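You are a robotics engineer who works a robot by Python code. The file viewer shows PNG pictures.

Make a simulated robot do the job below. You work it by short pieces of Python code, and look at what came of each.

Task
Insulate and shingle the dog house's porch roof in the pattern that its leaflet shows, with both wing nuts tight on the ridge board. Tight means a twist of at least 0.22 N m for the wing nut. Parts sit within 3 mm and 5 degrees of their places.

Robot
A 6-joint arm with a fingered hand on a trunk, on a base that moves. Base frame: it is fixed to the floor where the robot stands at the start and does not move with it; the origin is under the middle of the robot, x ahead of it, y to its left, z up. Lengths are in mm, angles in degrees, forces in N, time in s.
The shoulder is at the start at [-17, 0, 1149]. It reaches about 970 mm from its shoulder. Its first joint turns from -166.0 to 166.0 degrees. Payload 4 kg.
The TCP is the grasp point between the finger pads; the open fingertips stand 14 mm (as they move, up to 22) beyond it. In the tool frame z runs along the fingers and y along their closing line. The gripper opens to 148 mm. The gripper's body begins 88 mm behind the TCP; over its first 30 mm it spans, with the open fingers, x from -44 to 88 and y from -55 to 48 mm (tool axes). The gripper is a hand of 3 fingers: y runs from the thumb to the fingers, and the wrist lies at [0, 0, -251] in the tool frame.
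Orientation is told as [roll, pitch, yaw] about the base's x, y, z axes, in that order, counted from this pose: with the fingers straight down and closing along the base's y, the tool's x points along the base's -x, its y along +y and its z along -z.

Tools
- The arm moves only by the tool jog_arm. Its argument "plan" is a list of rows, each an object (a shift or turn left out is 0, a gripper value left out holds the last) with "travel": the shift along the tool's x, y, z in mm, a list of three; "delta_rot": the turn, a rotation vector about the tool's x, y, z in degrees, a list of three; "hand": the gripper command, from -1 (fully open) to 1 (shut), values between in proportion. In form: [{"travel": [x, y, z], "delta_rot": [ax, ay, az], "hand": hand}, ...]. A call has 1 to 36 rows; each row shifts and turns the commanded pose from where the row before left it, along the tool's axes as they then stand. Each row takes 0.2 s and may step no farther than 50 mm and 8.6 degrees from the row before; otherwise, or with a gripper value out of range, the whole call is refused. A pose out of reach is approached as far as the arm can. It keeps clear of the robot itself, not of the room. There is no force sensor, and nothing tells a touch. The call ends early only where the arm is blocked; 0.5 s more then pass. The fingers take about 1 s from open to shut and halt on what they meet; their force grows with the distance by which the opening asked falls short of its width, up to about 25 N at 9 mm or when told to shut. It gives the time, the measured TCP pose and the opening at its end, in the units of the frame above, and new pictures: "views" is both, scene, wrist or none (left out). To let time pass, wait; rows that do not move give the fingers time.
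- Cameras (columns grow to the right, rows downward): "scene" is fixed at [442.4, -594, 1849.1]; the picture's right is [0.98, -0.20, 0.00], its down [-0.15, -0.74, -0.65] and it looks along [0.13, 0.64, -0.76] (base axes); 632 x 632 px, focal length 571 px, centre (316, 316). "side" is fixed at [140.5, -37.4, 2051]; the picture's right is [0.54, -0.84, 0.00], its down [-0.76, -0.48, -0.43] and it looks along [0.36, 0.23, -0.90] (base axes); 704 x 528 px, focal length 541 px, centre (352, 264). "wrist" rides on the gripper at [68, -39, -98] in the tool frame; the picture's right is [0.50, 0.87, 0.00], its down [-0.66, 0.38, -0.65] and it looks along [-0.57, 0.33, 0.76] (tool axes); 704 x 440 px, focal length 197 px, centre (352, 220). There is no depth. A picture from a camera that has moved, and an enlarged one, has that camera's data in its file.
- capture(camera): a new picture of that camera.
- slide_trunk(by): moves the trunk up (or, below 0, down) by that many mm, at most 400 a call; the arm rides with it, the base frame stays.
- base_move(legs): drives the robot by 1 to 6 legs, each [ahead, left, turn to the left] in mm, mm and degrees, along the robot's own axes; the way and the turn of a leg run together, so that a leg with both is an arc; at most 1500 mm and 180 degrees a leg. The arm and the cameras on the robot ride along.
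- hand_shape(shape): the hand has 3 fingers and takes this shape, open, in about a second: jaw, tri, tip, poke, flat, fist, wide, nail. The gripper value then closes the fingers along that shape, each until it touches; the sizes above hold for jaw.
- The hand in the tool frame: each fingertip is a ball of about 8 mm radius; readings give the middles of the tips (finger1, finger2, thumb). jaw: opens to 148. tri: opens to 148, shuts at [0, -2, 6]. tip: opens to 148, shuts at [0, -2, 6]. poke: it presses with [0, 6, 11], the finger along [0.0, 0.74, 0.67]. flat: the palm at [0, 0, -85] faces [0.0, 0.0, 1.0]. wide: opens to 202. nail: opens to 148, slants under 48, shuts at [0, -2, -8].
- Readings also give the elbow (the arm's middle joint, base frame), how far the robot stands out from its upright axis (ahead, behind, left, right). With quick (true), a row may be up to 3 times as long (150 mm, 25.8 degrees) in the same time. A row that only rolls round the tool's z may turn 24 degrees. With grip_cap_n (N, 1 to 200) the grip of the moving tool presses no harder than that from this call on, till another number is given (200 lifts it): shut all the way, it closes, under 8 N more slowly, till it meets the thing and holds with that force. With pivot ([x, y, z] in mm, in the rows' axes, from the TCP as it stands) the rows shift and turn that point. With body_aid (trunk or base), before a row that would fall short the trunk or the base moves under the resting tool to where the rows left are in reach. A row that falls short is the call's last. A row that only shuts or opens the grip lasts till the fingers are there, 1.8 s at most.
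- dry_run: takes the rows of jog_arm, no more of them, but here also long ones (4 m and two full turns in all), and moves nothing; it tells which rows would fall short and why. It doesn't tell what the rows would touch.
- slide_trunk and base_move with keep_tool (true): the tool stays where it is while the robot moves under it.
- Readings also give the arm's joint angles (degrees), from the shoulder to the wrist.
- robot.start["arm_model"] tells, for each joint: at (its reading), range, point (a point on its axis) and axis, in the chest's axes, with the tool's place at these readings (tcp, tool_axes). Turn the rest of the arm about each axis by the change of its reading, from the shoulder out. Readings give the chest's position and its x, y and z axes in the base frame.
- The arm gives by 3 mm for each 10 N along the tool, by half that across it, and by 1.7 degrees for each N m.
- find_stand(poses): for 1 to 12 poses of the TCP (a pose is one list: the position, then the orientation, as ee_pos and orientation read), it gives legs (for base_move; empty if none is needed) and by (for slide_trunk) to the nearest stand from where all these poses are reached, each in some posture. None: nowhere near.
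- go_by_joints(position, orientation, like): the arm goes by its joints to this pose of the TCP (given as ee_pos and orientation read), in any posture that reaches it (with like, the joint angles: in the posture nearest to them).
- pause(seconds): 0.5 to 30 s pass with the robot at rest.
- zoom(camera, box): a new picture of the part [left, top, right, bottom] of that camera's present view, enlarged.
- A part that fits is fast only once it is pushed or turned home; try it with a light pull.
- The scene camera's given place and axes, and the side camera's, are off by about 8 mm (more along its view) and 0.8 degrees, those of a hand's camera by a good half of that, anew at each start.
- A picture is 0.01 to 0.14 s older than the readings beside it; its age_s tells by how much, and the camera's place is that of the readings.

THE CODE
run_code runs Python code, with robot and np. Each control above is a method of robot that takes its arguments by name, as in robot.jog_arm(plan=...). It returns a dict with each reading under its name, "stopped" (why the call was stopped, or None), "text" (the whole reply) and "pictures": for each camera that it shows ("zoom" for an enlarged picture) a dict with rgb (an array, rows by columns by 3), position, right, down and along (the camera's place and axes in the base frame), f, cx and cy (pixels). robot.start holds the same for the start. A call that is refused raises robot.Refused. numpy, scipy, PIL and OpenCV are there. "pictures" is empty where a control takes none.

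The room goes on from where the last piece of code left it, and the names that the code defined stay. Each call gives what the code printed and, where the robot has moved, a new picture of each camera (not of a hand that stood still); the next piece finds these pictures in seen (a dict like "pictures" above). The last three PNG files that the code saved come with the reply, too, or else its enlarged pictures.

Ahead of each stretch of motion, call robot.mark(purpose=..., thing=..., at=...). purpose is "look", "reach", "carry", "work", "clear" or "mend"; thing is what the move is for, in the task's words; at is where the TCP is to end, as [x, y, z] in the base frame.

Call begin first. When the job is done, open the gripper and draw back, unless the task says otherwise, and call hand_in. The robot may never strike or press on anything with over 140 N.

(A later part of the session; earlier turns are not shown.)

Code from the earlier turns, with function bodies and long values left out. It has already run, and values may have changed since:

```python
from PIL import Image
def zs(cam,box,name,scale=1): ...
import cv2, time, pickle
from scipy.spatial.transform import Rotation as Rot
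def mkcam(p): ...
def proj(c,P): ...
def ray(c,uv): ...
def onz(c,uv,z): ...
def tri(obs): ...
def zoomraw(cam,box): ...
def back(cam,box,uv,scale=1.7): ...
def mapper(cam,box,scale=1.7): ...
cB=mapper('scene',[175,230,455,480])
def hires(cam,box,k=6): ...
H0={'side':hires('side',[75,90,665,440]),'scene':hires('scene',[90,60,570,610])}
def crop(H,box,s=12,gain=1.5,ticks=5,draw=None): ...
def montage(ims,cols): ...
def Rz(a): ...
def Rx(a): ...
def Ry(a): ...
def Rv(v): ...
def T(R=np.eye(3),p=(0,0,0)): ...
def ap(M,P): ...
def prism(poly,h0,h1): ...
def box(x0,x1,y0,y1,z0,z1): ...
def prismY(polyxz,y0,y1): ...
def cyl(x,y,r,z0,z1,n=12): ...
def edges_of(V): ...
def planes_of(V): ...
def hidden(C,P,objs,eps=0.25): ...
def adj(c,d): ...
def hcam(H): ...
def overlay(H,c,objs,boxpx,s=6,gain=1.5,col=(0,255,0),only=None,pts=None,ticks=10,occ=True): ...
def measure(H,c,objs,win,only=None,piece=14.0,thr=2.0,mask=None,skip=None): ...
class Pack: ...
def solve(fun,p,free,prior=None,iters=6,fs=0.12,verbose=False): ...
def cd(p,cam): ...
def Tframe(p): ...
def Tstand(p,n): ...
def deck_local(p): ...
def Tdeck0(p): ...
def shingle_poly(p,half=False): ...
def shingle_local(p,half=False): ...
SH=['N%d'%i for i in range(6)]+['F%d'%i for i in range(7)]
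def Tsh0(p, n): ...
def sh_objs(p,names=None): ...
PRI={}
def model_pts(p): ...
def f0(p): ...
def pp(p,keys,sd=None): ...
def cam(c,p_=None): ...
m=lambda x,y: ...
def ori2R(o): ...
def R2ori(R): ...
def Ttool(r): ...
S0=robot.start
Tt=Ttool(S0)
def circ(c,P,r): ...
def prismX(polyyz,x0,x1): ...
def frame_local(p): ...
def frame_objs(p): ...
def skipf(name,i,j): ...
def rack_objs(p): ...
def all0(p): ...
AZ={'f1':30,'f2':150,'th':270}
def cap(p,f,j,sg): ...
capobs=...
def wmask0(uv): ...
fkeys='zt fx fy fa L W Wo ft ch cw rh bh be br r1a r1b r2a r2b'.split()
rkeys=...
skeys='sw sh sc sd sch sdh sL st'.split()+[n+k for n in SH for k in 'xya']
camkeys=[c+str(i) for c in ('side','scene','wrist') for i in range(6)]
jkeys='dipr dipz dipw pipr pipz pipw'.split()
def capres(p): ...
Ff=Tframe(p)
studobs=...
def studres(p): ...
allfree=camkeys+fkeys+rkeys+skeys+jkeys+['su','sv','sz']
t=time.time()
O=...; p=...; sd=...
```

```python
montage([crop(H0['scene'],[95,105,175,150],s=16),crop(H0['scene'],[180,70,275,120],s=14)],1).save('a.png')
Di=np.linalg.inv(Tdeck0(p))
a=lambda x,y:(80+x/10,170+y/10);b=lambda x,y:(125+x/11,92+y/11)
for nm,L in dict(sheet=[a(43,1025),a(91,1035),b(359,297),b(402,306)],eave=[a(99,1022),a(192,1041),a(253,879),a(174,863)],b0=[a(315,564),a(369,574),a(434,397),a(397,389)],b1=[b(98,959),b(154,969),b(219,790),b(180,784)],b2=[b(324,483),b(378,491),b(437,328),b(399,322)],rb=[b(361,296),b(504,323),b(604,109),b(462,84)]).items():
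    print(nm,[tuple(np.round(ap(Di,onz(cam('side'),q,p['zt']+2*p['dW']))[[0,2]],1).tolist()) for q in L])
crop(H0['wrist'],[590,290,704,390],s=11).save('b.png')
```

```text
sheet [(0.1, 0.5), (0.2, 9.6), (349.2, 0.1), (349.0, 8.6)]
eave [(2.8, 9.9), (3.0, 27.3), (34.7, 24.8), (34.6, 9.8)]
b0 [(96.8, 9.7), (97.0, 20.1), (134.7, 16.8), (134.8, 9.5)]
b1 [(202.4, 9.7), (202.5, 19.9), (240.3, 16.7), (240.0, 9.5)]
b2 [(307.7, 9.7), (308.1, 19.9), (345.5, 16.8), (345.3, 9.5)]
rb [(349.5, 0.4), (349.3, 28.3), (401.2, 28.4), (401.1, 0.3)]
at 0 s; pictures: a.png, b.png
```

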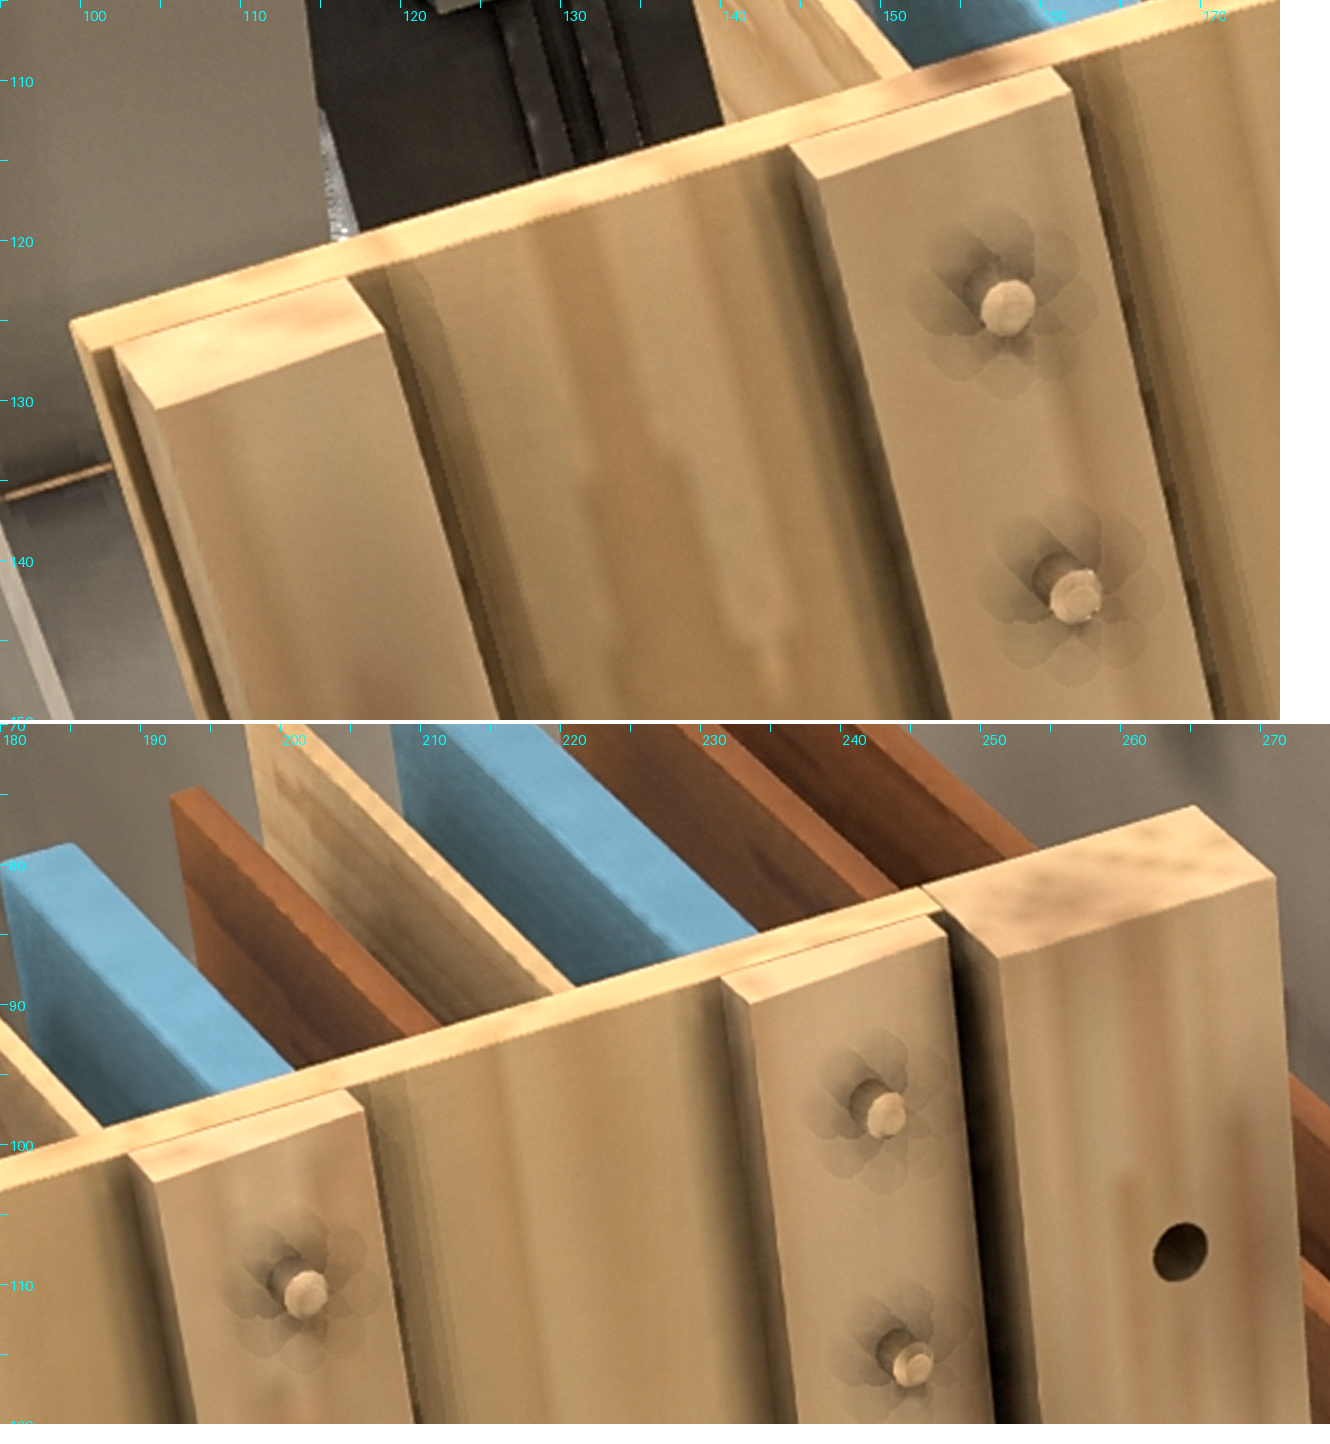

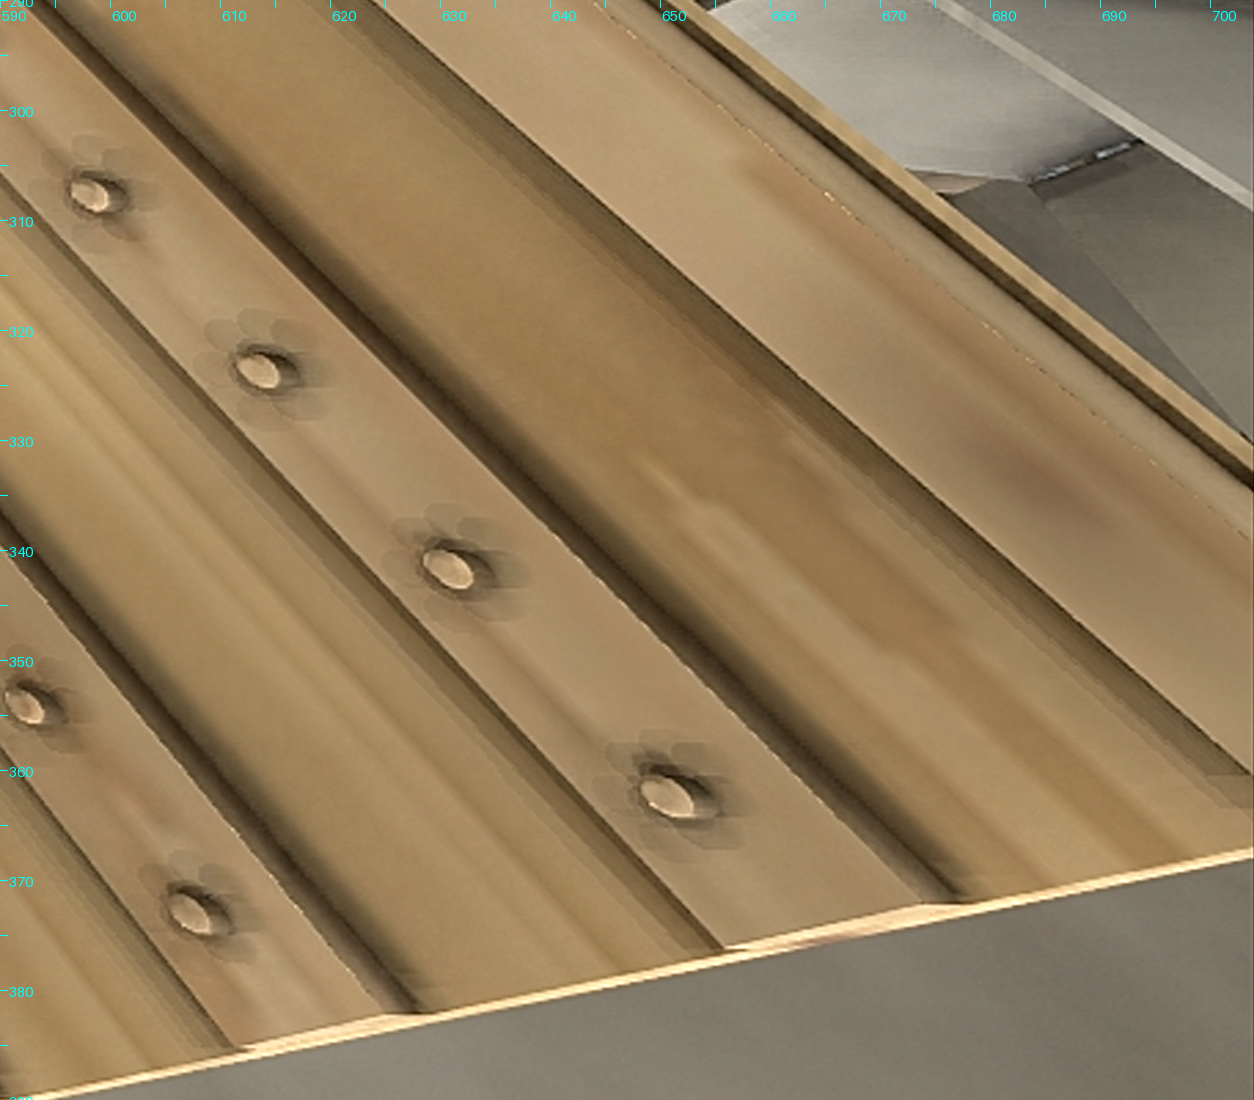

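```python
p.update(dt=9.2,de0=2.9,de1=34.7,deh0=27.1,deh1=24.6,db0=97.0,dbp=105.5,dbw=37.7,dbh0=19.8,dbh1=16.7,dr=349.3,drh=28.3,di=0.0)
AM=S0['arm_model'];JI=[0,1,3,4,5,6]
Q0=np.array(AM['at'])[JI];QL=np.array(AM['range'])[JI];AP=np.array(AM['point'])[JI];AX=np.array(AM['axis'])[JI];AX/=np.linalg.norm(AX,axis=1)[:,None]
u_,s_,v_=np.linalg.svd(np.array(AM['tool_axes']).T);TT0=T(u_@v_,AM['tcp'])
def Tchest(r):
    R=np.array(r['chest axes']).T;u,s,v=np.linalg.svd(R);return T(u@v,r['chest position'])
def rodr(a,th):
    K=np.array([[0,-a[2],a[1]],[a[2],0,-a[0]],[-a[1],a[0],0]]);return np.eye(3)+np.sin(th)*K+(1-np.cos(th))*K@K
def fk(q,full=False):
    M=np.eye(4);ps=[];axs=[]
    for i in range(6):
        ps.append(M[:3,:3]@AP[i]+M[:3,3]);axs.append(M[:3,:3]@AX[i])
        R=rodr(AX[i],np.radians(q[i]-Q0[i]));M=M@T(R,AP[i]-R@AP[i])
    M=M@TT0
    return (M,np.array(ps),np.array(axs)) if full else M
def ik(Tc,q,iters=30):
    q=np.array(q,float)
    for it in range(iters):
        M,ps,axs=fk(q,True)
        e=np.r_[Tc[:3,3]-M[:3,3],300*Rot.from_matrix(Tc[:3,:3]@M[:3,:3].T).as_rotvec()]
        if np.abs(e).max()<0.05:return q,True
        J=np.vstack([np.cross(axs,M[:3,3]-ps).T,300*axs.T])
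        d=np.degrees(J.T@np.linalg.solve(J@J.T+25*np.eye(6),e));q=q+d*min(1,25/np.abs(d).max())
    return q,np.abs(e).max()<1
def margin(q): return np.minimum(q-QL[:,0],QL[:,1]-q).min()
def allik(Tc):
    S=[];w=Tc[:3,3]-251*Tc[:3,2];az=-np.degrees(np.arctan2(w[1],w[0]-30))
    for q4 in (-120,0,120):
      for q5 in (-60,60):
        q,ok=ik(Tc,[az,30,80,q4,q5,0],50)
        q=(q+180)%360-180
        if ok and q[2]>0 and not any(np.abs(q-s).max()<2 for s in S):S.append(q)
    return S
print(Tchest(S0)@fk(Q0),Tt)
Fi=np.linalg.inv(Tframe(p))
print('robot in F',ap(Fi,[-2,-2,0]))
crop(hires('side',[0,250,330,528],k=2.2),[0,250,330,528],s=3.4,ticks=10).save('a.png')
crop(hires('scene',[0,100,300,440],k=2),[0,100,300,440],s=3.2,ticks=10).save('b.png')
```

```text
[[  -1.     -0.      0.    278.41]
 [  -0.      1.     -0.   -301.  ]
 [  -0.     -0.     -1.   1207.44]
 [   0.      0.      0.      1.  ]] [[  -1.     0.     0.   277.4]
 [   0.     1.     0.  -302.8]
 [  -0.     0.    -1.  1208.6]
 [   0.     0.     0.     1. ]]
robot in F [-402.06   77.92 -825.82]
at 0 s; pictures: a.png, b.png
```

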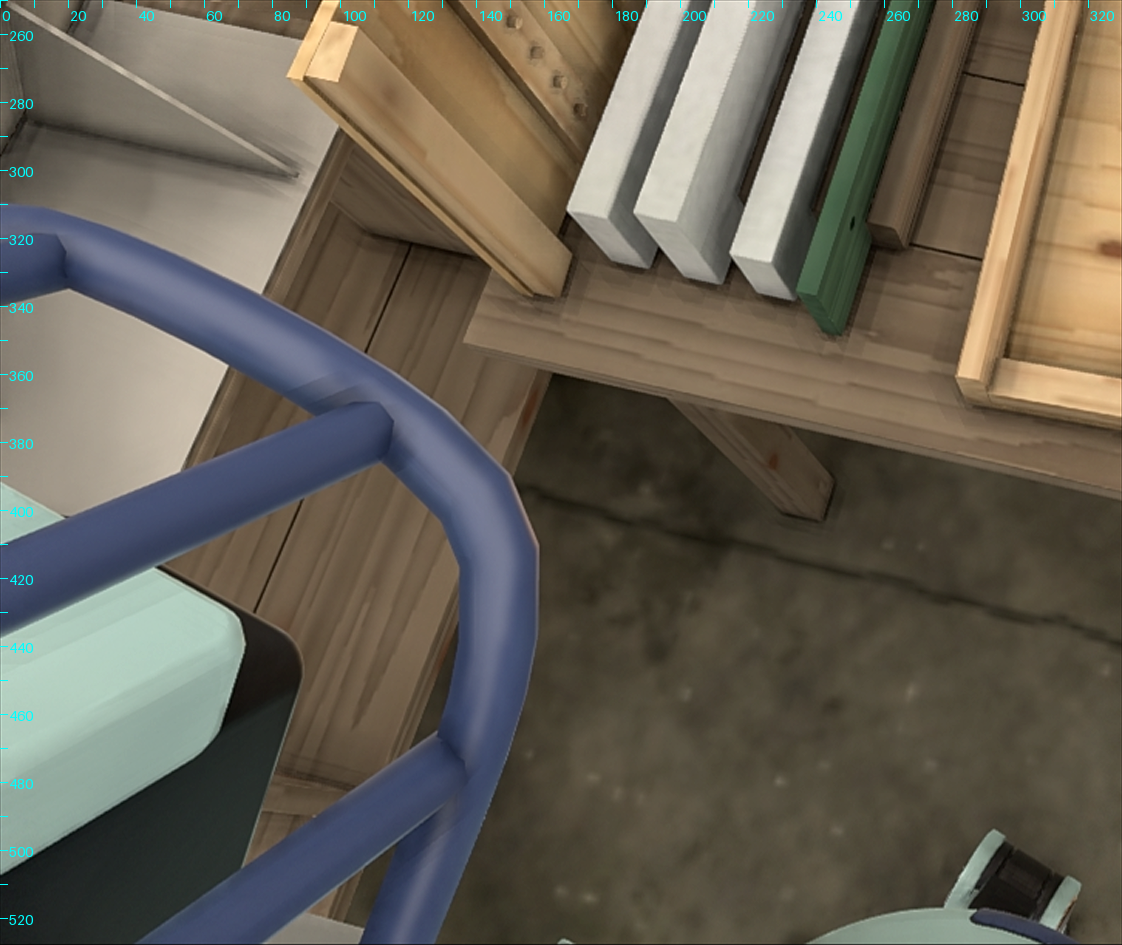

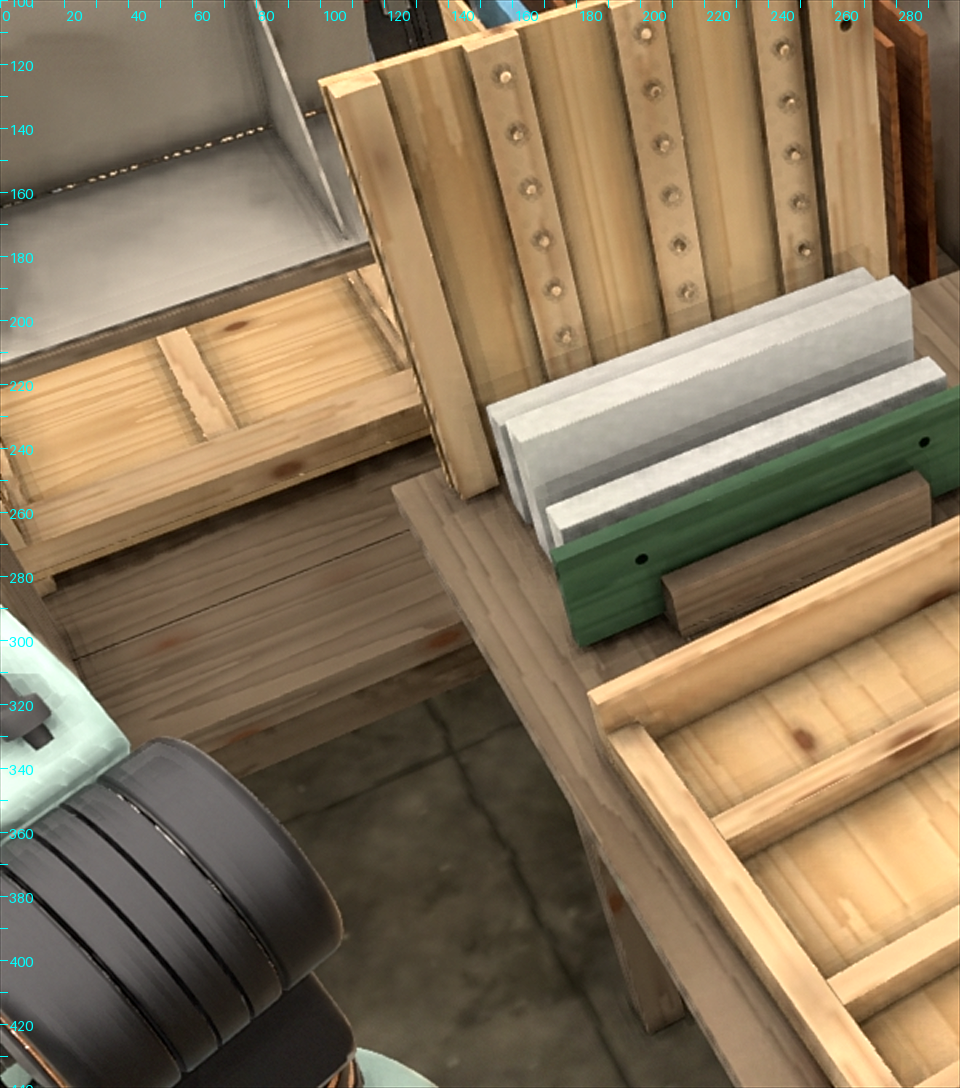

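```python
def F(P): return ap(np.linalg.inv(Tframe(p)),P)
def Bp(P): return ap(Tframe(p),P)
for nm,a,b in [('shelf rod',(87.5,301.5),(107,174.5)),('bench knot',(156,367),(139,300)),('table corner',(136.5,350.5),(122.5,251)),('leg',(241,402),(203,422)),
  ('leaflet BL',(316.1,185.3),cB((644,50))),('leaflet TL',(325.6,61.7),(403.5,114.5)),('leaflet TR',(519.7,93.8),(546,220)),('leaflet BR',(484.4,217),(456,343)),('nut1',(511.7,410),(311.6,515.5)),('nut2',(539.4,416),(329.8,544.6))]:
    P,e=tri([(cam('side'),a),(cam('scene'),b)]);print(nm,P,F(P),round(e,1))
for q in [(137,351),(330,396),(545,473)]: print('table edge',F(onz(cam('side'),q,p['zt']-8.4)))
r=robot.find_stand(poses=[[277,-303,1208,0,0,0]]);print(r['text'])
r=robot.dry_run(plan=[{'travel':[-100,500,100]}]);print(r['text'],r.keys())
```

```text
shelf rod [ 187.18  632.01 1024.42] [ 15.45 591.19 198.6 ] 1.2
bench knot [165.64 614.29 599.51] [ -11.24  583.06 -226.31] 4.1
table corner [170.77 581.18 821.79] [-19.18 550.51  -4.03] 0.9
leg [251.81 530.62  -4.34] [  36.33  472.78 -830.16] 0.4
leaflet BL [728.57 446.31 914.02] [444.48 212.35  88.2 ] 0.3
leaflet TL [ 871.05  499.09 1173.  ] [596.32 206.56 347.17] 0.3
leaflet TR [1015.99  103.1  1172.09] [ 578.6  -214.75  346.26] 0.3
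leaflet BR [874.18  50.96 911.23] [ 427.63 -208.62   85.4 ] 0.1
nut1 [ 513.14 -214.42  840.12] [  -7.5  -315.55   14.3 ] 0.1
nut2 [ 533.79 -270.93  840.48] [ -10.06 -375.66   14.66] 0.0
table edge [-20.11 550.82  -8.4 ]
table edge [-43.34  84.81  -8.4 ]
table edge [-122.63 -397.9    -8.4 ]
legs: []
by: 0.0
every row is in reach
fingertips at the last pose, as now bent (base frame): [[307.0, 239.0, 1102.0], [449.0, 239.0, 1102.0], [378.0, 116.0, 1102.0]] dict_keys(['stopped', 'text', 'every row is in reach', 'fingertips at the last pose, as now bent (base frame)', 'pictures'])
at 0 s; pictures: scene, wrist, side
```

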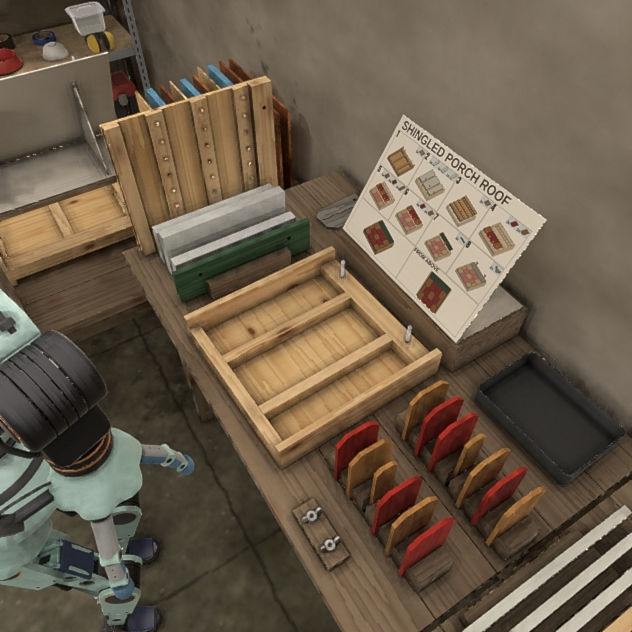

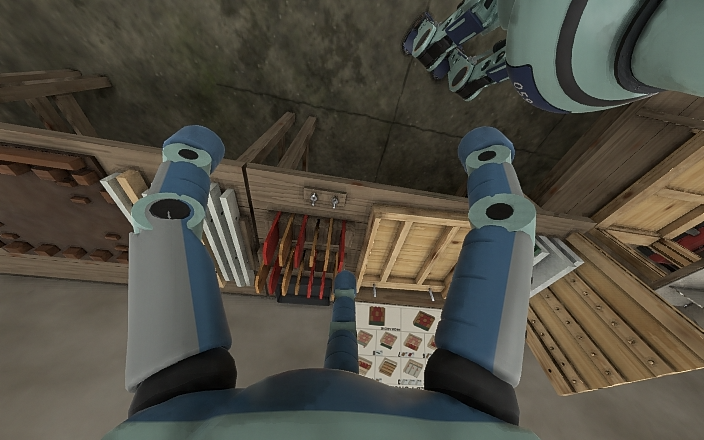

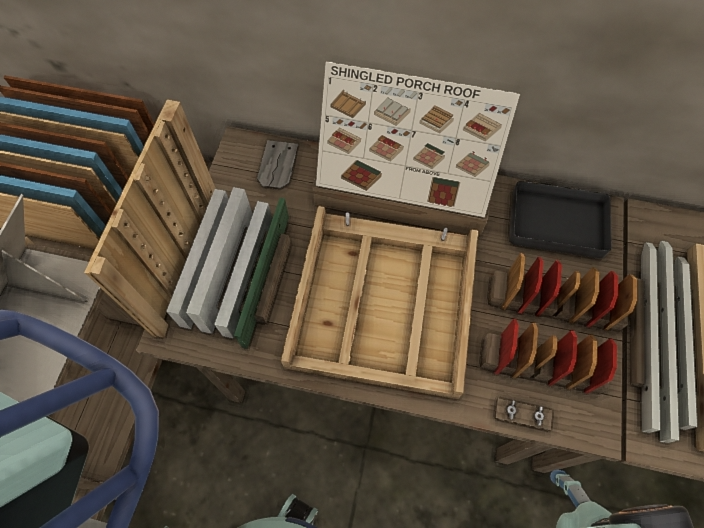

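```python
from scipy.spatial.transform import Slerp
inv=np.linalg.inv
def Tr(x=0,y=0,z=0): return T(p=(x,y,z))
def lerpT(A,B,s):
    rv=Rot.from_matrix(A[:3,:3].T@B[:3,:3]).as_rotvec()
    return T(A[:3,:3]@Rot.from_rotvec(rv*s).as_matrix(),A[:3,3]*(1-s)+B[:3,3]*s)
def distT(A,B): return np.linalg.norm(A[:3,3]-B[:3,3]),np.degrees(np.linalg.norm(Rot.from_matrix(A[:3,:3].T@B[:3,:3]).as_rotvec()))
def dense(W,mm=40,dg=8):
    o=[W[0]]
    for A,B in zip(W[:-1],W[1:]):
        d,a=distT(A,B);n=max(1,int(np.ceil(max(d/mm,a/dg))))
        o+=[lerpT(A,B,(i+1)/n) for i in range(n)]
    return o
CH0=inv(T(Rz(S0['robot x, y, heading'][2]),list(S0['robot x, y, heading'][:2])+[0]))@Tchest(S0)
def chest_at(u,v,h,dz=0):
    P=Bp([u,v,0]);return T(Rz(p['fa']+h),(P[0],P[1],dz))@CH0
def track(Cst,W,q):
    Ci=inv(Cst);Q=[]
    for M in W:
        q,ok=ik(Ci@M,q)
        if not ok:return None
        Q.append(q)
    return np.array(Q)
# tool pose in the board's own axes
def foam_grasp(n):
    h={'A':p['FwA']/2,'B':91,'C':p['FwC']/2}[n]
    if n in 'AB': return T(np.array([[0,0,1],[0,1,0],[-1,0,0.]]),(7,7.5,h))
    return T(np.array([[0,0,1],[0,-1,0],[1,0,0.]]),(7,-7.5,h))
def bayv(n): return {'A':(p['W']+p['r1b'])/2,'B':(p['r1a']+p['r2b'])/2,'C':(p['r2a']-p['W'])/2}[n]
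def foam_in_bay(n,u0=-25,tilt=6.2,lift=0,roll=90):
    """board pose; its underside passes the eave beam's inner top edge"""
    sg=-1 if n in 'AB' else 1
    return Tframe(p)@Tr(p['be'],bayv(n),p['bh']+lift)@T(Ry(tilt))@Tr(u0-p['be'],0,p['Ft']/2)@T(Rx(sg*roll))@Tr(0,0,-p['Fw'+n]/2)
def foam_seq(n):
    G=foam_grasp(n);S=Tstand(p,n)
    return [S@G@Tr(z=-70),S@G,Tr(z=115)@S@G,foam_in_bay(n,tilt=0,lift=70)@G,foam_in_bay(n)@G,foam_in_bay(n)@G@Tr(z=50),foam_in_bay(n)@G@Tr(z=-40)]
print(np.linalg.det(foam_grasp('A')[:3,:3]),np.linalg.det(foam_grasp('C')[:3,:3]))
W=dense(foam_seq('B')+foam_seq('A')+foam_seq('C'),80,15)
print(len(W))
res=[]
for u in (-600,-680,-760):
  for v in (-150,0,100,200):
    for h in (0,):
      Cst=chest_at(u,v,h)
      for q in allik(inv(Cst)@W[0]):
        Q=track(Cst,W,q)
        if Q is None: print(u,v,'x');continue
        print(u,v,h,'margin %.0f'%min(margin(x) for x in Q),'min',Q.min(0).round(),'max',Q.max(0).round())
```

```text
1.0 1.0
57
-600 -150 x
-600 -150 x
-600 0 0 margin -119 min [ -51.   53.   49.  -23.  -99. -291.] max [  23.   85.  126.   56.  -67. -111.]
-600 0 0 margin -39 min [ -51.   53.   49. -203.   67. -111.] max [  23.   85.  126. -124.   99.   69.]
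-600 100 0 margin -110 min [ -44.   50.   74.  -36.  -99. -282.] max [  36.   76.  126.   47.  -71. -101.]
-600 100 0 margin -52 min [ -44.   50.   74. -216.   71. -102.] max [  36.   76.  126. -133.   99.   79.]
-600 200 0 margin -104 min [ -35.   47.   84.  -47. -100. -276.] max [ 46.  71. 125.  38. -71. -94.]
-600 200 0 margin -63 min [ -35.   47.   84. -227.   71.  -96.] max [  46.   71.  125. -142.  100.   86.]
-680 0 x
-680 0 x
-680 100 0 margin -114 min [ -39.   54.   53.  -31.  -86. -286.] max [  31.   83.  113.   44.  -61. -106.]
-680 100 0 margin -47 min [ -39.   54.   53. -211.   61. -106.] max [  31.   83.  113. -136.   86.   74.]
-680 200 0 margin -107 min [ -30.   52.   67.  -42.  -87. -279.] max [ 40.  77. 112.  34. -61. -99.]
-680 200 0 margin -58 min [ -30.   52.   67. -222.   61.  -99.] max [  40.   77.  112. -146.   87.   81.]
-760 0 x
-760 0 x
-760 100 x
-760 100 x
-760 200 0 margin -111 min [ -27.   58.   39.  -45.  -74. -283.] max [  35.   88.   97.   34.  -46. -103.]
-760 200 0 margin -61 min [ -27.   58.   39. -225.   46. -103.] max [  35.   88.   97. -146.   74.   77.]
at 0 s; pictures: none, as the robot has not moved
```

```python
def h_of_r(r): return float(np.clip(1-(2*r-16)/74.0,-1,1))
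def r_of_h(h): return (74*(1-h)+16)/2
def sramp(t,t0,t1,b0,b1):
    """progress 0..1 between t0 and t1, speed ramps of lengths b0, b1 centred on the ends"""
    def I(x,b):
        if b<1e-6: return np.maximum(x,0)
        return np.where(x<-b/2,0,np.where(x>b/2,x,(x+b/2)**2/(2*b)))
    return np.clip((I(t-t0,b0)-I(t-t1,b1))/(t1-t0),0,1)
def path(A,h0,wps,b_start=0.4):
    """wps: dicts T, v (mm/s), w (deg/s), b (blend s at its end), h (hand at its end), dwell. returns poses, hands per row"""
    t=b_start/2;segs=[];P=A;h=h0;b0=b_start
    for wp in wps:
        M=wp.get('T',P);d,a=distT(P,M);h1=wp.get('h',h);b1=wp.get('b',0.4)
        dur=max(d/wp.get('v',220),a/wp.get('w',38),abs(h1-h)/1.8,wp.get('t',0),(b0+b1)/2,0.05)
        segs.append((t,t+dur,b0,b1,M[:3,3]-P[:3,3],Rot.from_matrix(M[:3,:3]@P[:3,:3].T).as_rotvec(),h1-h))
        t+=dur;P=M;h=h1;b0=b1
        if wp.get('stop'): t+=b1
    tend=segs[-1][1]+b0/2;n=int(np.ceil(tend/0.2-1e-6));ts=np.arange(1,n+1)/n*tend
    Ts=[];Hs=[]
    for tt in ts:
        R=A[:3,:3];x=A[:3,3].copy();hh=h0
        for t0,t1,ba,bb,dx,rv,dh in segs:
            s=float(sramp(tt,t0,t1,ba,bb));x+=s*dx;R=Rot.from_rotvec(rv*s).as_matrix()@R;hh+=s*dh
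        Ts.append(T(R,x));Hs.append(float(np.clip(hh,-1,1)))
    return Ts,Hs
def rows_of(A,Ts,Hs):
    rows=[];P=A
    for M,h in zip(Ts,Hs):
        D=inv(P)@M;rows.append({'travel':[round(float(x),3) for x in D[:3,3]],'delta_rot':[round(float(x),4) for x in np.degrees(Rot.from_matrix(D[:3,:3]).as_rotvec())],'hand':round(h,4)});P=M
    return rows
def finger_pts(r):
    # rough centre line (radius, z, thickness) of one finger
    return [(r,6,9.0),(r+0.33*(max(0,62-r))*0.55-3*(r>70),-13,10.5),(38+0.36*(r-8)+4*(r<70),-44,11.5),(35,-85,13)]
def hand_spheres(r):
    S=[]
    for az in (30,150,270):
        e=np.array([np.cos(np.radians(az)),np.sin(np.radians(az))]);fp=np.array(finger_pts(r))
        for a,b in zip(fp[:-1],fp[1:]):
            for s in (0,0.5): q=a*(1-s)+b*s;S.append((*(e*q[0]),q[1],q[2]))
    for z,rad in ((-135,50),(-175,50),(-215,50),(-251,72)):S.append((0,0,z,rad))
    for az in (30,150,270):S.append((33*np.cos(np.radians(az)),33*np.sin(np.radians(az)),-105,20))
    S+=[(68,-39,-106,20),(50,-30,-118,20)]
    return np.array(S)
def sdist(P,V):
    N,D=planes_of(V);return (P@N.T-D).max(1)
def surf_pts(V,step=20):
    o=[]
    for i,j in edges_of(V):
        n=max(2,int(np.linalg.norm(V[j]-V[i])/step)+1);t=np.linspace(0,1,n)[:,None];o.append(V[i]*(1-t)+V[j]*t)
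    return np.vstack(o)
def fixed_objs(p):
    M=Tframe(p);Rk=T(Rz(p['Ga']),(p['fx'],p['fy'],p['zt']))
    o={'table':ap(Rk,box(-47,640,-1500,552,-50,-8.4)),'bench':ap(Rk,box(-900,200,560,900,-260,200)),
       'leaf':ap(Rk,prismY([(430,-8),(640,-8),(640,350),(585,350),(430,88)],-205,240))}
    for s in (1,-1): o['stud%d'%s]=ap(M,cyl(p['su'],s*p['sv'],4,p['bh'],p['sz'],6))
    return o
def clearance(Ts,Hs,objs,held=None,ignore=(),top=4,rfix=None):
    out={}
    pl={k:planes_of(V) for k,V in objs.items() if k not in ignore}
    for n,(M,h) in enumerate(zip(Ts,Hs)):
        S=hand_spheres(rfix or r_of_h(h));P=ap(M,S[:,:3]);Q=ap(M,held) if held is not None else None
        for k,(N,D) in pl.items():
            d=((P@N.T-D).max(1)-S[:,3]);i=d.argmin()
            if d[i]<out.get(('hand',k),(1e9,))[0]:out[('hand',k)]=(round(float(d[i]),1),n,int(i))
            if Q is not None:
                d=(Q@N.T-D).max(1).min()
                if d<out.get(('held',k),(1e9,))[0]:out[('held',k)]=(round(float(d),1),n)
    return sorted(out.items(),key=lambda kv:kv[1][0])[:top]
def foam_in_bay(n,u0=-30,tilt=6.3,lift=0,roll=90):
    return Tframe(p)@Tr(p['be'],bayv(n),p['bh']+lift)@T(Ry(tilt))@Tr(u0-p['be'],0,p['Ft']/2)@T(Rx(roll))@Tr(0,0,-p['Fw'+n]/2)
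rel0=inv(Tchest(S0))@Tt
for u,v,h in [(-650,80,0),(-650,80,10),(-680,110,10),(-620,80,10)]:
    Cst=chest_at(u,v,h);sC_=foam_seq('C')
    W=dense([Cst@rel0]+foam_seq('B')+foam_seq('A')+[lerpT(foam_seq('A')[-1],sC_[0],0.5)@T(Rz(0))]+sC_,80,15)
    Q=track(Cst,W,Q0)
    print(u,v,h,'margin %.0f'%min(margin(x) for x in Q),'min',Q.min(0).round(),'max',Q.max(0).round(),'min|j5|',np.abs(Q[:,4]).min())
print(Q.round())
```

```text
-650 80 0 margin -17 min [ -42.  -10.   57.  -31.  -90. -141.] max [ 50.  82. 142.  47.  74. 189.] min|j5| 8.843804658016904
-650 80 10 margin -128 min [ -33.   -6.   57.    5.    2. -300.] max [ 50.  81. 137. 227.  90.  10.] min|j5| 2.193190414426889
-680 110 10 margin -127 min [ -29.   -5.   54.    5.    3. -299.] max [ 50.  82. 135. 224.  86.  14.] min|j5| 3.4343322812327517
-620 80 10 margin -16 min [ -35.   -7.   65.  -37.  -95. -141.] max [ 50.  79. 140.  49.  74. 188.] min|j5| 2.554956546192214
[[  50.    2.   99.    5.   74. -141.]
 [  43.   -4.  112.   12.   60. -136.]
 [  34.   -7.  123.   18.   42. -132.]
 [  23.   -7.  132.   25.   22. -130.]
 [  10.   -2.  138.  -37.   -3.  -58.]
 [  -3.    8.  140.   22.  -25. -106.]
 [ -14.   22.  136.   29.  -47. -103.]
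 [ -22.   37.  127.   35.  -62. -100.]
 [ -27.   51.  112.   41.  -73. -101.]
 [ -31.   65.   92.   44.  -80. -104.]
 [ -26.   69.   80.   41.  -72. -109.]
 [ -27.   61.   85.   42.  -70. -110.]
 [ -27.   54.   89.   43.  -68. -113.]
 [ -22.   51.   99.   36.  -71.  -93.]
 [ -16.   50.  108.   29.  -75.  -74.]
 [  -9.   49.  114.   21.  -80.  -56.]
 [  -1.   50.  119.   12.  -84.  -40.]
 [   8.   51.  121.    3.  -88.  -25.]
 [  17.   54.  121.   -7.  -91.  -11.]
 [  27.   56.  120.  -17.  -92.    2.]
 [  27.   62.  115.  -16.  -87.    2.]
 [  25.   64.  106.  -15.  -80.    4.]
 [  26.   62.  114.  -16.  -86.    2.]
 [  28.   61.  122.  -18.  -93.    0.]
 [  16.   62.  123.   -5.  -95.  -12.]
 [   4.   62.  122.    7.  -95.  -24.]
 [  -7.   63.  118.   19.  -92.  -37.]
 [ -16.   64.  111.   29.  -89.  -52.]
 [ -24.   66.  103.   37.  -85.  -70.]
 [ -30.   69.   92.   43.  -81.  -88.]
 [ -35.   74.   79.   49.  -77. -109.]
 [ -30.   79.   65.   46.  -69. -114.]
 [ -30.   70.   72.   47.  -69. -115.]
 [ -31.   63.   77.   48.  -67. -117.]
 [ -28.   59.   87.   43.  -70.  -98.]
 [ -24.   57.   96.   38.  -74.  -79.]
 [ -20.   55.  104.   32.  -77.  -62.]
 [ -16.   54.  110.   27.  -81.  -45.]
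 [ -10.   54.  115.   21.  -85.  -29.]
 [  -4.   54.  119.   15.  -89.  -13.]
 [   2.   55.  122.    8.  -93.    1.]
 [   2.   61.  118.    8.  -89.    1.]
 [   3.   63.  108.    7.  -81.    0.]
 [   2.   61.  117.    8.  -88.    1.]
 [   1.   61.  125.    9.  -95.    2.]
 [  -2.   62.  122.   12.  -94.   13.]
 [  -6.   63.  120.   16.  -94.   24.]
 [ -10.   64.  117.   19.  -93.   35.]
 [ -13.   65.  113.   23.  -92.   45.]
 [ -16.   66.  110.   27.  -90.   55.]
 [ -19.   67.  106.   30.  -89.   65.]
 [ -22.   69.  101.   34.  -87.   74.]
 [ -25.   70.   96.   37.  -85.   83.]
 [ -20.   73.   84.   34.  -77.   79.]
 [ -21.   65.   91.   34.  -75.   78.]
 [ -21.   57.   96.   35.  -73.   76.]
 [ -14.   55.  104.   27.  -77.   95.]
 [  -7.   54.  111.   19.  -81.  112.]
 [   2.   54.  116.   10.  -85.  128.]
 [  11.   54.  118.   -0.  -88.  143.]
 [  21.   56.  118.  -10.  -89.  157.]
 [  31.   58.  115.  -20.  -89.  171.]
 [  40.   60.  110.  -29.  -88.  186.]
 [  39.   66.  106.  -30.  -83.  185.]
 [  36.   68.   97.  -27.  -76.  188.]
 [  39.   66.  105.  -29.  -82.  185.]
 [  42.   65.  113.  -32.  -87.  183.]]
at 0 s; pictures: none, as the robot has not moved
```

```python
def foam_in_bay(n,u0=-30,tilt=6.3,lift=0,roll=90):
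    sg=1 if n in 'AB' else -1
    return Tframe(p)@Tr(p['be'],bayv(n),p['bh']+lift)@T(Ry(tilt))@Tr(u0-p['be'],0,p['Ft']/2)@T(Rx(sg*roll))@Tr(0,0,-p['Fw'+n]/2)
LOG=[];last=S0
def leg_to(u,v,h):
    x,y,a=last['robot x, y, heading'];P=Bp([u,v,0]);d=Rz(-a)@np.array([P[0]-x,P[1]-y,0]);th=p['fa']+h-a;t=np.radians(th)
    A=np.eye(2) if abs(t)<1e-3 else np.array([[np.sin(t),-(1-np.cos(t))],[1-np.cos(t),np.sin(t)]])/t
    l=np.linalg.solve(A,d[:2]);return [round(float(l[0]),1),round(float(l[1]),1),round(float(th),1)]
def jq(r): return np.array(r['joint angles'])[JI]
def note(r,quiet=False):
    global last
    last=r;LOG.append({k:v for k,v in r.items() if k!='pictures'})
    if not quiet: print('t',r['time_s'],'stopped',r['stopped'],'| pos',r['ee_pos'],r['orientation'],'F',F(r['ee_pos']),'| w',r['width'],'tips',r['fingertips'],'| q',jq(r))
G=Tstand(p,'B')@foam_grasp('B')
robot.mark(purpose='reach',thing='wide insulation board',at=G[:3,3].round().tolist())
leg=leg_to(-650,80,8);print(leg)
r=robot.base_move(legs=[leg]);note(r);print(r['text'])
```

```text
[-249.0, -29.5, 30.6]
t 2.3 stopped None | pos [165.1, -211.0, 1208.8] [0.1, -0.1, 30.9] F [-327.71 -179.14  382.98] | w 148.2 tips [[71.3, 41.0, 5.6], [-70.9, 41.1, 5.6], [0.6, -81.9, 5.9]] | q [  49.3    2.2   99.6    4.7   74.3 -140.4]
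time_s: 2.3
ee_pos: [165.1, -211.0, 1208.8]
orientation: [0.1, -0.1, 30.9]
width: 148.2
shape: jaw
fingertips: [[71.3, 41.0, 5.6], [-70.9, 41.1, 5.6], [0.6, -81.9, 5.9]]
joint angles: [49.3, 2.2, 0.0, 99.6, 4.7, 74.3, -140.4]
elbow: [-157.1, -98.2, 1515.9]
trunk travel left (down, up): [-296.0, 21.0]
robot x, y, heading: [-227.6, -97.3, 30.9]
stands out: [360.0, 260.0, 336.0, 393.0]
chest position: [-267.1, -117.3, 1152.0]
chest axes: [[0.8538, 0.5099, -0.1046], [-0.5127, 0.8585, 0.0001], [0.0899, 0.0536, 0.9945]]
at 2 s; pictures: scene, wrist, side
```

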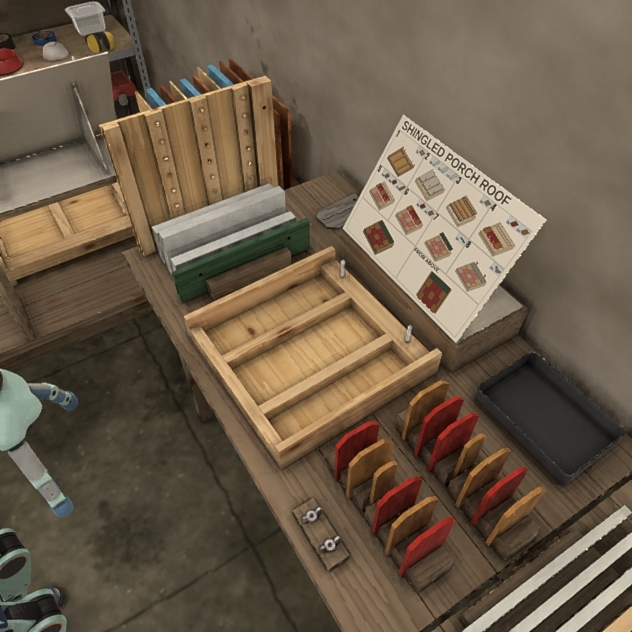

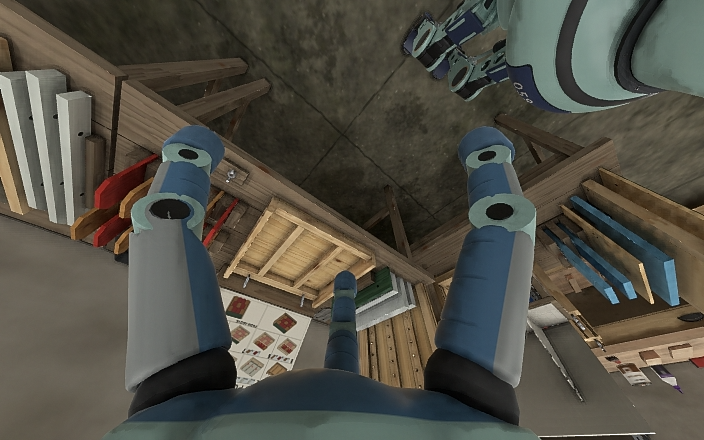

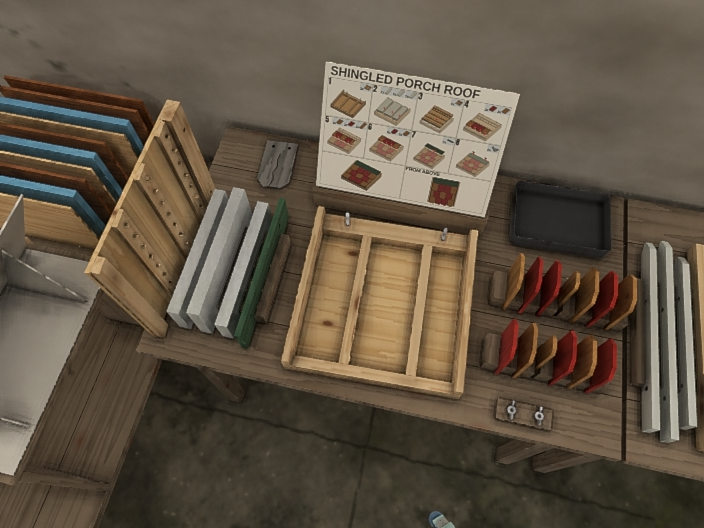

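```python
VIEWS=[]
def handmask(c,M,r,grow=3):
    S=hand_spheres(r);S=S[S[:,2]>-104] ;P=ap(M,S[:,:3]);d=P-c['C'];L=np.linalg.norm(d,axis=1);d/=L[:,None];ang=np.arcsin(np.clip((S[:,3]+grow)/L,0,0.95))
    def m(uv):
        D=np.c_[(uv[:,0]-c['cx'])/c['f'],(uv[:,1]-c['cy'])/c['f'],np.ones(len(uv))]@c['R'];D/=np.linalg.norm(D,axis=1)[:,None]
        return bool((np.arccos(np.clip(D@d.T,-1,1))<ang).any())
    return m
def wcam(H,extra=None):
    c=adj(hcam(H),cd(p,'wrist'))
    return c if extra is None else adj(c,extra)
def fit_view(H,O,mask=None,wins=(4,2,1,0.6),piece=18,only=None,skip=skipf,x0=None):
    """pose of a wrist picture against static objects; returns correction and 3D-2D rows"""
    x={'x%d'%i:(0.0 if x0 is None else x0[i]) for i in range(6)};pri={'x%d'%i:(0,4 if i<3 else 0.6) for i in range(6)}
    for win in wins:
        c=wcam(H,cd(x,'x'));rows=measure(H,c,O,win,piece=piece,mask=mask,skip=skip,only=only);K=Pack(rows)
        x,sd,med=solve(lambda x:(K.res(wcam(H,cd(x,'x')),O),np.zeros(0)),x,list(x),pri,iters=3,fs=0.1)
    A=np.array([r[3:] for r in rows]);P=np.array([O[r[0]][r[1]]*(1-r[3])+O[r[0]][r[2]]*r[3] for r in rows])
    return dict(c0=hcam(H),P=P,q=A[:,1:3],n=A[:,3:5],w=A[:,5],x=cd(x,'x'),med=med,sd=list(sd.values()))
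CEN=np.array([500.,100,850])
def simf(s,P): return (1+s['s']/100)*(np.asarray(P)-CEN)@Rz(s['a']).T+CEN+[s['tx'],s['ty'],s['tz']]
POS=[('fx','fy','fa')]+[(n+'x',n+'y',n+'a') for n in list('ABCGD')+SH]+[('srNx','srNy',None),('srFx','srFy','sra')]
LEN='L W Wo ft ch cw rh bh be br r1a r1b r2a r2b fh su sv sz FL Ft FwA FwB FwC GL Gt Gw dW dL dt dr drh de0 de1 deh0 deh1 di db0 dbp dbw dbh0 dbh1 sw sh sc sd sch sdh sL st'.split()
SC={c:cam(c) for c in ('side','scene')}
def calibrate(apply=True,noise=(0.35,0.07)):
    s=dict(s=0.,a=0.,tx=0.,ty=0.,tz=0.,**{'wrist%d'%i:p['wrist%d'%i] for i in range(6)});pri={k:PRI[k] for k in s if k in PRI}
    pri.update(s=(0,1),a=(0,0.5),tx=(0,6),ty=(0,6),tz=(0,8))
    for n in range(len(VIEWS)):
        for i in range(6): s['v%d_%d'%(n,i)]=0.;pri['v%d_%d'%(n,i)]=(0,noise[0] if i<3 else noise[1])
    def f(s):
        e=[((proj(adj(adj(v['c0'],cd(s,'wrist')),cd(s,'v%d_'%n)),simf(s,v['P']))-v['q'])*v['n']).sum(1)*v['w'] for n,v in enumerate(VIEWS)]
        return np.concatenate(e),np.zeros(0)
    s,sd,med=solve(f,s,list(s),pri,iters=5,fs=0.1)
    pp(s,list(s)[:11],sd);print('med',med)
    for n in range(len(VIEWS)):print('  view',n,np.array(cd(s,'v%d_'%n)))
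    if apply:
        for x,y,a in POS:
            q=simf(s,[p[x],p[y],p['zt']]);p[x],p[y]=q[:2]
            if a:p[a]+=s['a']
        p['zt']=q[2]
        for k in LEN:p[k]*=1+s['s']/100
        for c in SC.values(): c['C']=simf(s,c['C']);c['R']=c['R']@Rz(s['a']).T
        for v in VIEWS:v['P']=simf(s,v['P'])
        for i in range(6):p['wrist%d'%i]=s['wrist%d'%i]
    return s
def cam(c,p_=None): return SC[c]
O=all0(p)
v=fit_view(H0['wrist'],O,wmask0,wins=(1,0.6),piece=22);VIEWS.append(v);print(v['x'],v['med'],len(v['P']))
H1=hires('wrist',[60,150,460,400],k=4)
v=fit_view(H1,O,wmask0,wins=(3,1.5,0.8,0.5),piece=22);VIEWS.append(v);print(np.array(v['x']),v['med'],len(v['P']))
calibrate(False)
Cst=Tchest(last);cur=Ttool(last)
PRE=G@Tr(z=-65)
q1=[q for q in allik(inv(Cst)@PRE) if q[4]<0][0];print(q1)
qa=jq(last);n=16
Wj=[Cst@fk(qa+(q1-qa)*s) for s in np.linspace(0,1,n+1)]
print(np.array([F(M[:3,3]) for M in Wj]).round())
```

```text
[np.float64(0.0062436656555266545), np.float64(0.12008316638400786), np.float64(-0.06628302896840707), np.float64(0.010689590610597608), np.float64(-0.001053925008139241), np.float64(-0.0015607993081864944)] 0.054696725744488695 631
[ 1.87 -0.51  0.01  0.05 -0.09  0.03] 0.04727543020990279 466
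s=-0.35±0.59, a=-0.22±0.24, tx=2.58±3.49, ty=-1.33±3.71, tz=-0.05±4.36, wrist0=4.49±1.18, wrist1=0.32±2.45, wrist2=0.88±2.93, wrist3=0.21±0.05, wrist4=0.04±0.16, wrist5=0.00±0.19
med 0.05217621966971689
  view 0 [ 0.01  0.15 -0.03 -0.03  0.04 -0.02]
  view 1 [ 0.05 -0.15  0.03  0.04 -0.03  0.02]
[ -30.82   67.39   86.21   42.9   -76.21 -106.59]
[[-327. -179.  382.]
 [-262. -173.  356.]
 [-199. -158.  330.]
 [-139. -135.  306.]
 [ -83. -105.  283.]
 [ -34.  -69.  261.]
 [   9.  -28.  240.]
 [  44.   16.  220.]
 [  72.   63.  201.]
 [  91.  111.  183.]
 [ 101.  159.  166.]
 [ 103.  206.  149.]
 [  97.  252.  134.]
 [  82.  296.  121.]
 [  59.  337.  109.]
 [  29.  375.   99.]
 [  -8.  409.   91.]]
at 2 s; pictures: 129_zoom.png, 130_zoom.png, 131_zoom.png
```

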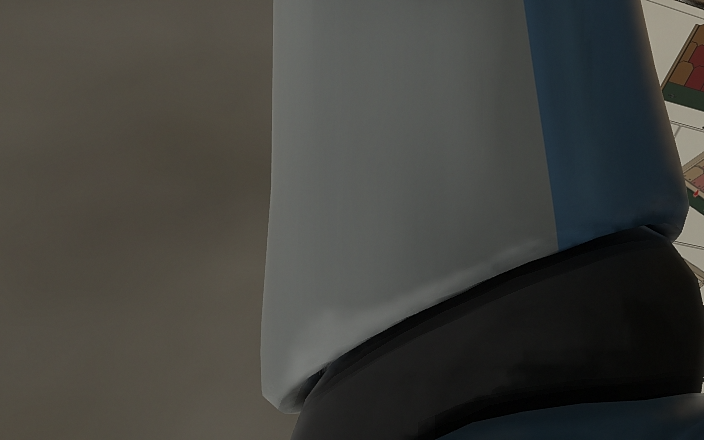

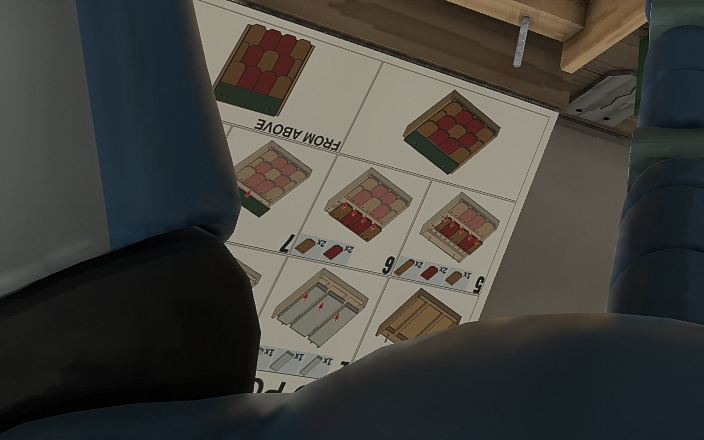

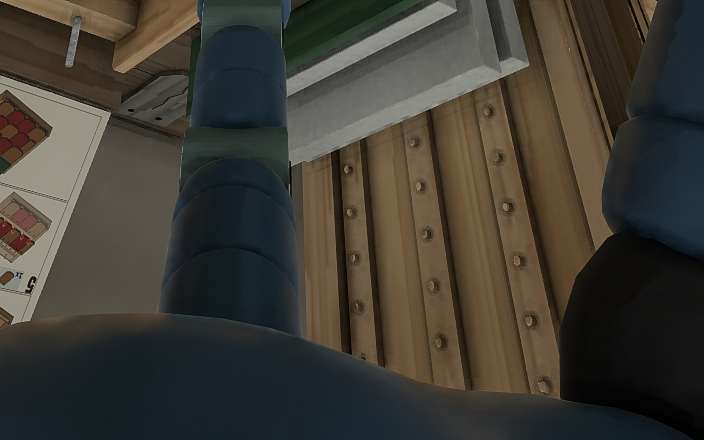

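```python
calibrate(True)
G=Tstand(p,'B')@foam_grasp('B');PRE=G@Tr(z=-65)
def ik3(Pc,q):
    q=np.array(q,float)
    for it in range(30):
        M,ps,axs=fk(q,True);e=Pc-M[:3,3]
        if np.abs(e).max()<0.01:break
        J=np.cross(axs[:3],M[:3,3]-ps[:3]).T;d=np.degrees(np.linalg.solve(J,e));q[:3]+=d*min(1,15/np.abs(d).max())
    return q
def wrist_path(A,qa,B,qb,ctrl,n,Cst):
    """TCP on a Bezier curve while the wrist joints turn evenly; blended onto the true end poses"""
    Ci=inv(Cst);Ts=[];q=qa.copy();Qs=[]
    EA=inv(Cst@fk(qa))@A;EB=inv(Cst@fk(qb))@B
    Pn=[(Cst@fk(qa))[:3,3]]+list(ctrl)+[(Cst@fk(qb))[:3,3]]
    for i in range(1,n+1):
        s=float(sramp(i/n,0.1,0.88,0.2,0.24));X=[np.array(a) for a in Pn]
        while len(X)>1:X=[a*(1-s)+b*s for a,b in zip(X[:-1],X[1:])]
        q[3:]=qa[3:]*(1-s)+qb[3:]*s;q=ik3(ap(Ci,X[0]),q);Qs.append(q.copy())
        Ts.append(Cst@fk(q)@lerpT(EA,EB,s))
    return Ts,np.array(Qs)
Cst=Tchest(last);CMD=Ttool(last);HAND=-1.0
q1=ik(inv(Cst)@PRE,q1)[0]
Ts,Qs=wrist_path(CMD,jq(last),PRE,q1,[Bp([-130,330,150])],20,Cst)
hF=h_of_r(35.5);Hs=list(np.interp(range(20),[3,16],[-1,hF]))
rows=rows_of(CMD,Ts,Hs)
print(Qs.round());print(max(np.linalg.norm(r['travel']) for r in rows),max(np.linalg.norm(r['delta_rot']) for r in rows))
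print(clearance(Ts,Hs,{**all0(p),**fixed_objs(p)}))
print(robot.dry_run(plan=rows)['text'])
Image.new('RGB',(8,8)).save('a.png')
```

```text
s=-0.35±0.59, a=-0.22±0.24, tx=2.58±3.49, ty=-1.33±3.71, tz=-0.05±4.36, wrist0=4.49±1.18, wrist1=0.32±2.45, wrist2=0.88±2.93, wrist3=0.21±0.05, wrist4=0.04±0.16, wrist5=0.00±0.19
med 0.05217621966971689
  view 0 [ 0.01  0.15 -0.03 -0.03  0.04 -0.02]
  view 1 [ 0.05 -0.15  0.03  0.04 -0.03  0.02]
[[  48.    2.  101.    5.   73. -140.]
 [  45.   -0.  105.    6.   69. -139.]
 [  40.   -2.  110.    7.   63. -138.]
 [  32.   -4.  116.   10.   55. -136.]
 [  24.   -4.  121.   12.   45. -134.]
 [  16.   -2.  124.   14.   36. -132.]
 [   9.    1.  126.   17.   26. -130.]
 [   3.    5.  127.   19.   17. -127.]
 [  -3.   10.  126.   22.    7. -125.]
 [  -8.   15.  125.   24.   -3. -123.]
 [ -13.   21.  123.   27.  -12. -121.]
 [ -17.   27.  121.   29.  -22. -119.]
 [ -20.   33.  118.   32.  -32. -117.]
 [ -24.   39.  114.   34.  -41. -114.]
 [ -26.   46.  109.   36.  -51. -112.]
 [ -28.   53.  102.   39.  -60. -110.]
 [ -29.   59.   96.   40.  -67. -109.]
 [ -30.   63.   91.   42.  -72. -108.]
 [ -30.   66.   87.   42.  -75. -107.]
 [ -30.   67.   86.   43.  -76. -107.]]
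66.59859556326995 8.2560597393672
[(('hand', 'foamB'), (43.0, 19, 6)), (('hand', 'table'), (43.0, 19, 4)), (('hand', 'foamA'), (43.1, 19, 6)), (('hand', 'ridge'), (43.2, 16, 12))]
every row is in reach
fingertips at the last pose, as now bent (base frame): [[233.0, 494.0, 843.0], [233.0, 494.0, 985.0], [275.0, 379.0, 914.0]]
at 2 s; pictures: scene, wrist, side, a.png
```

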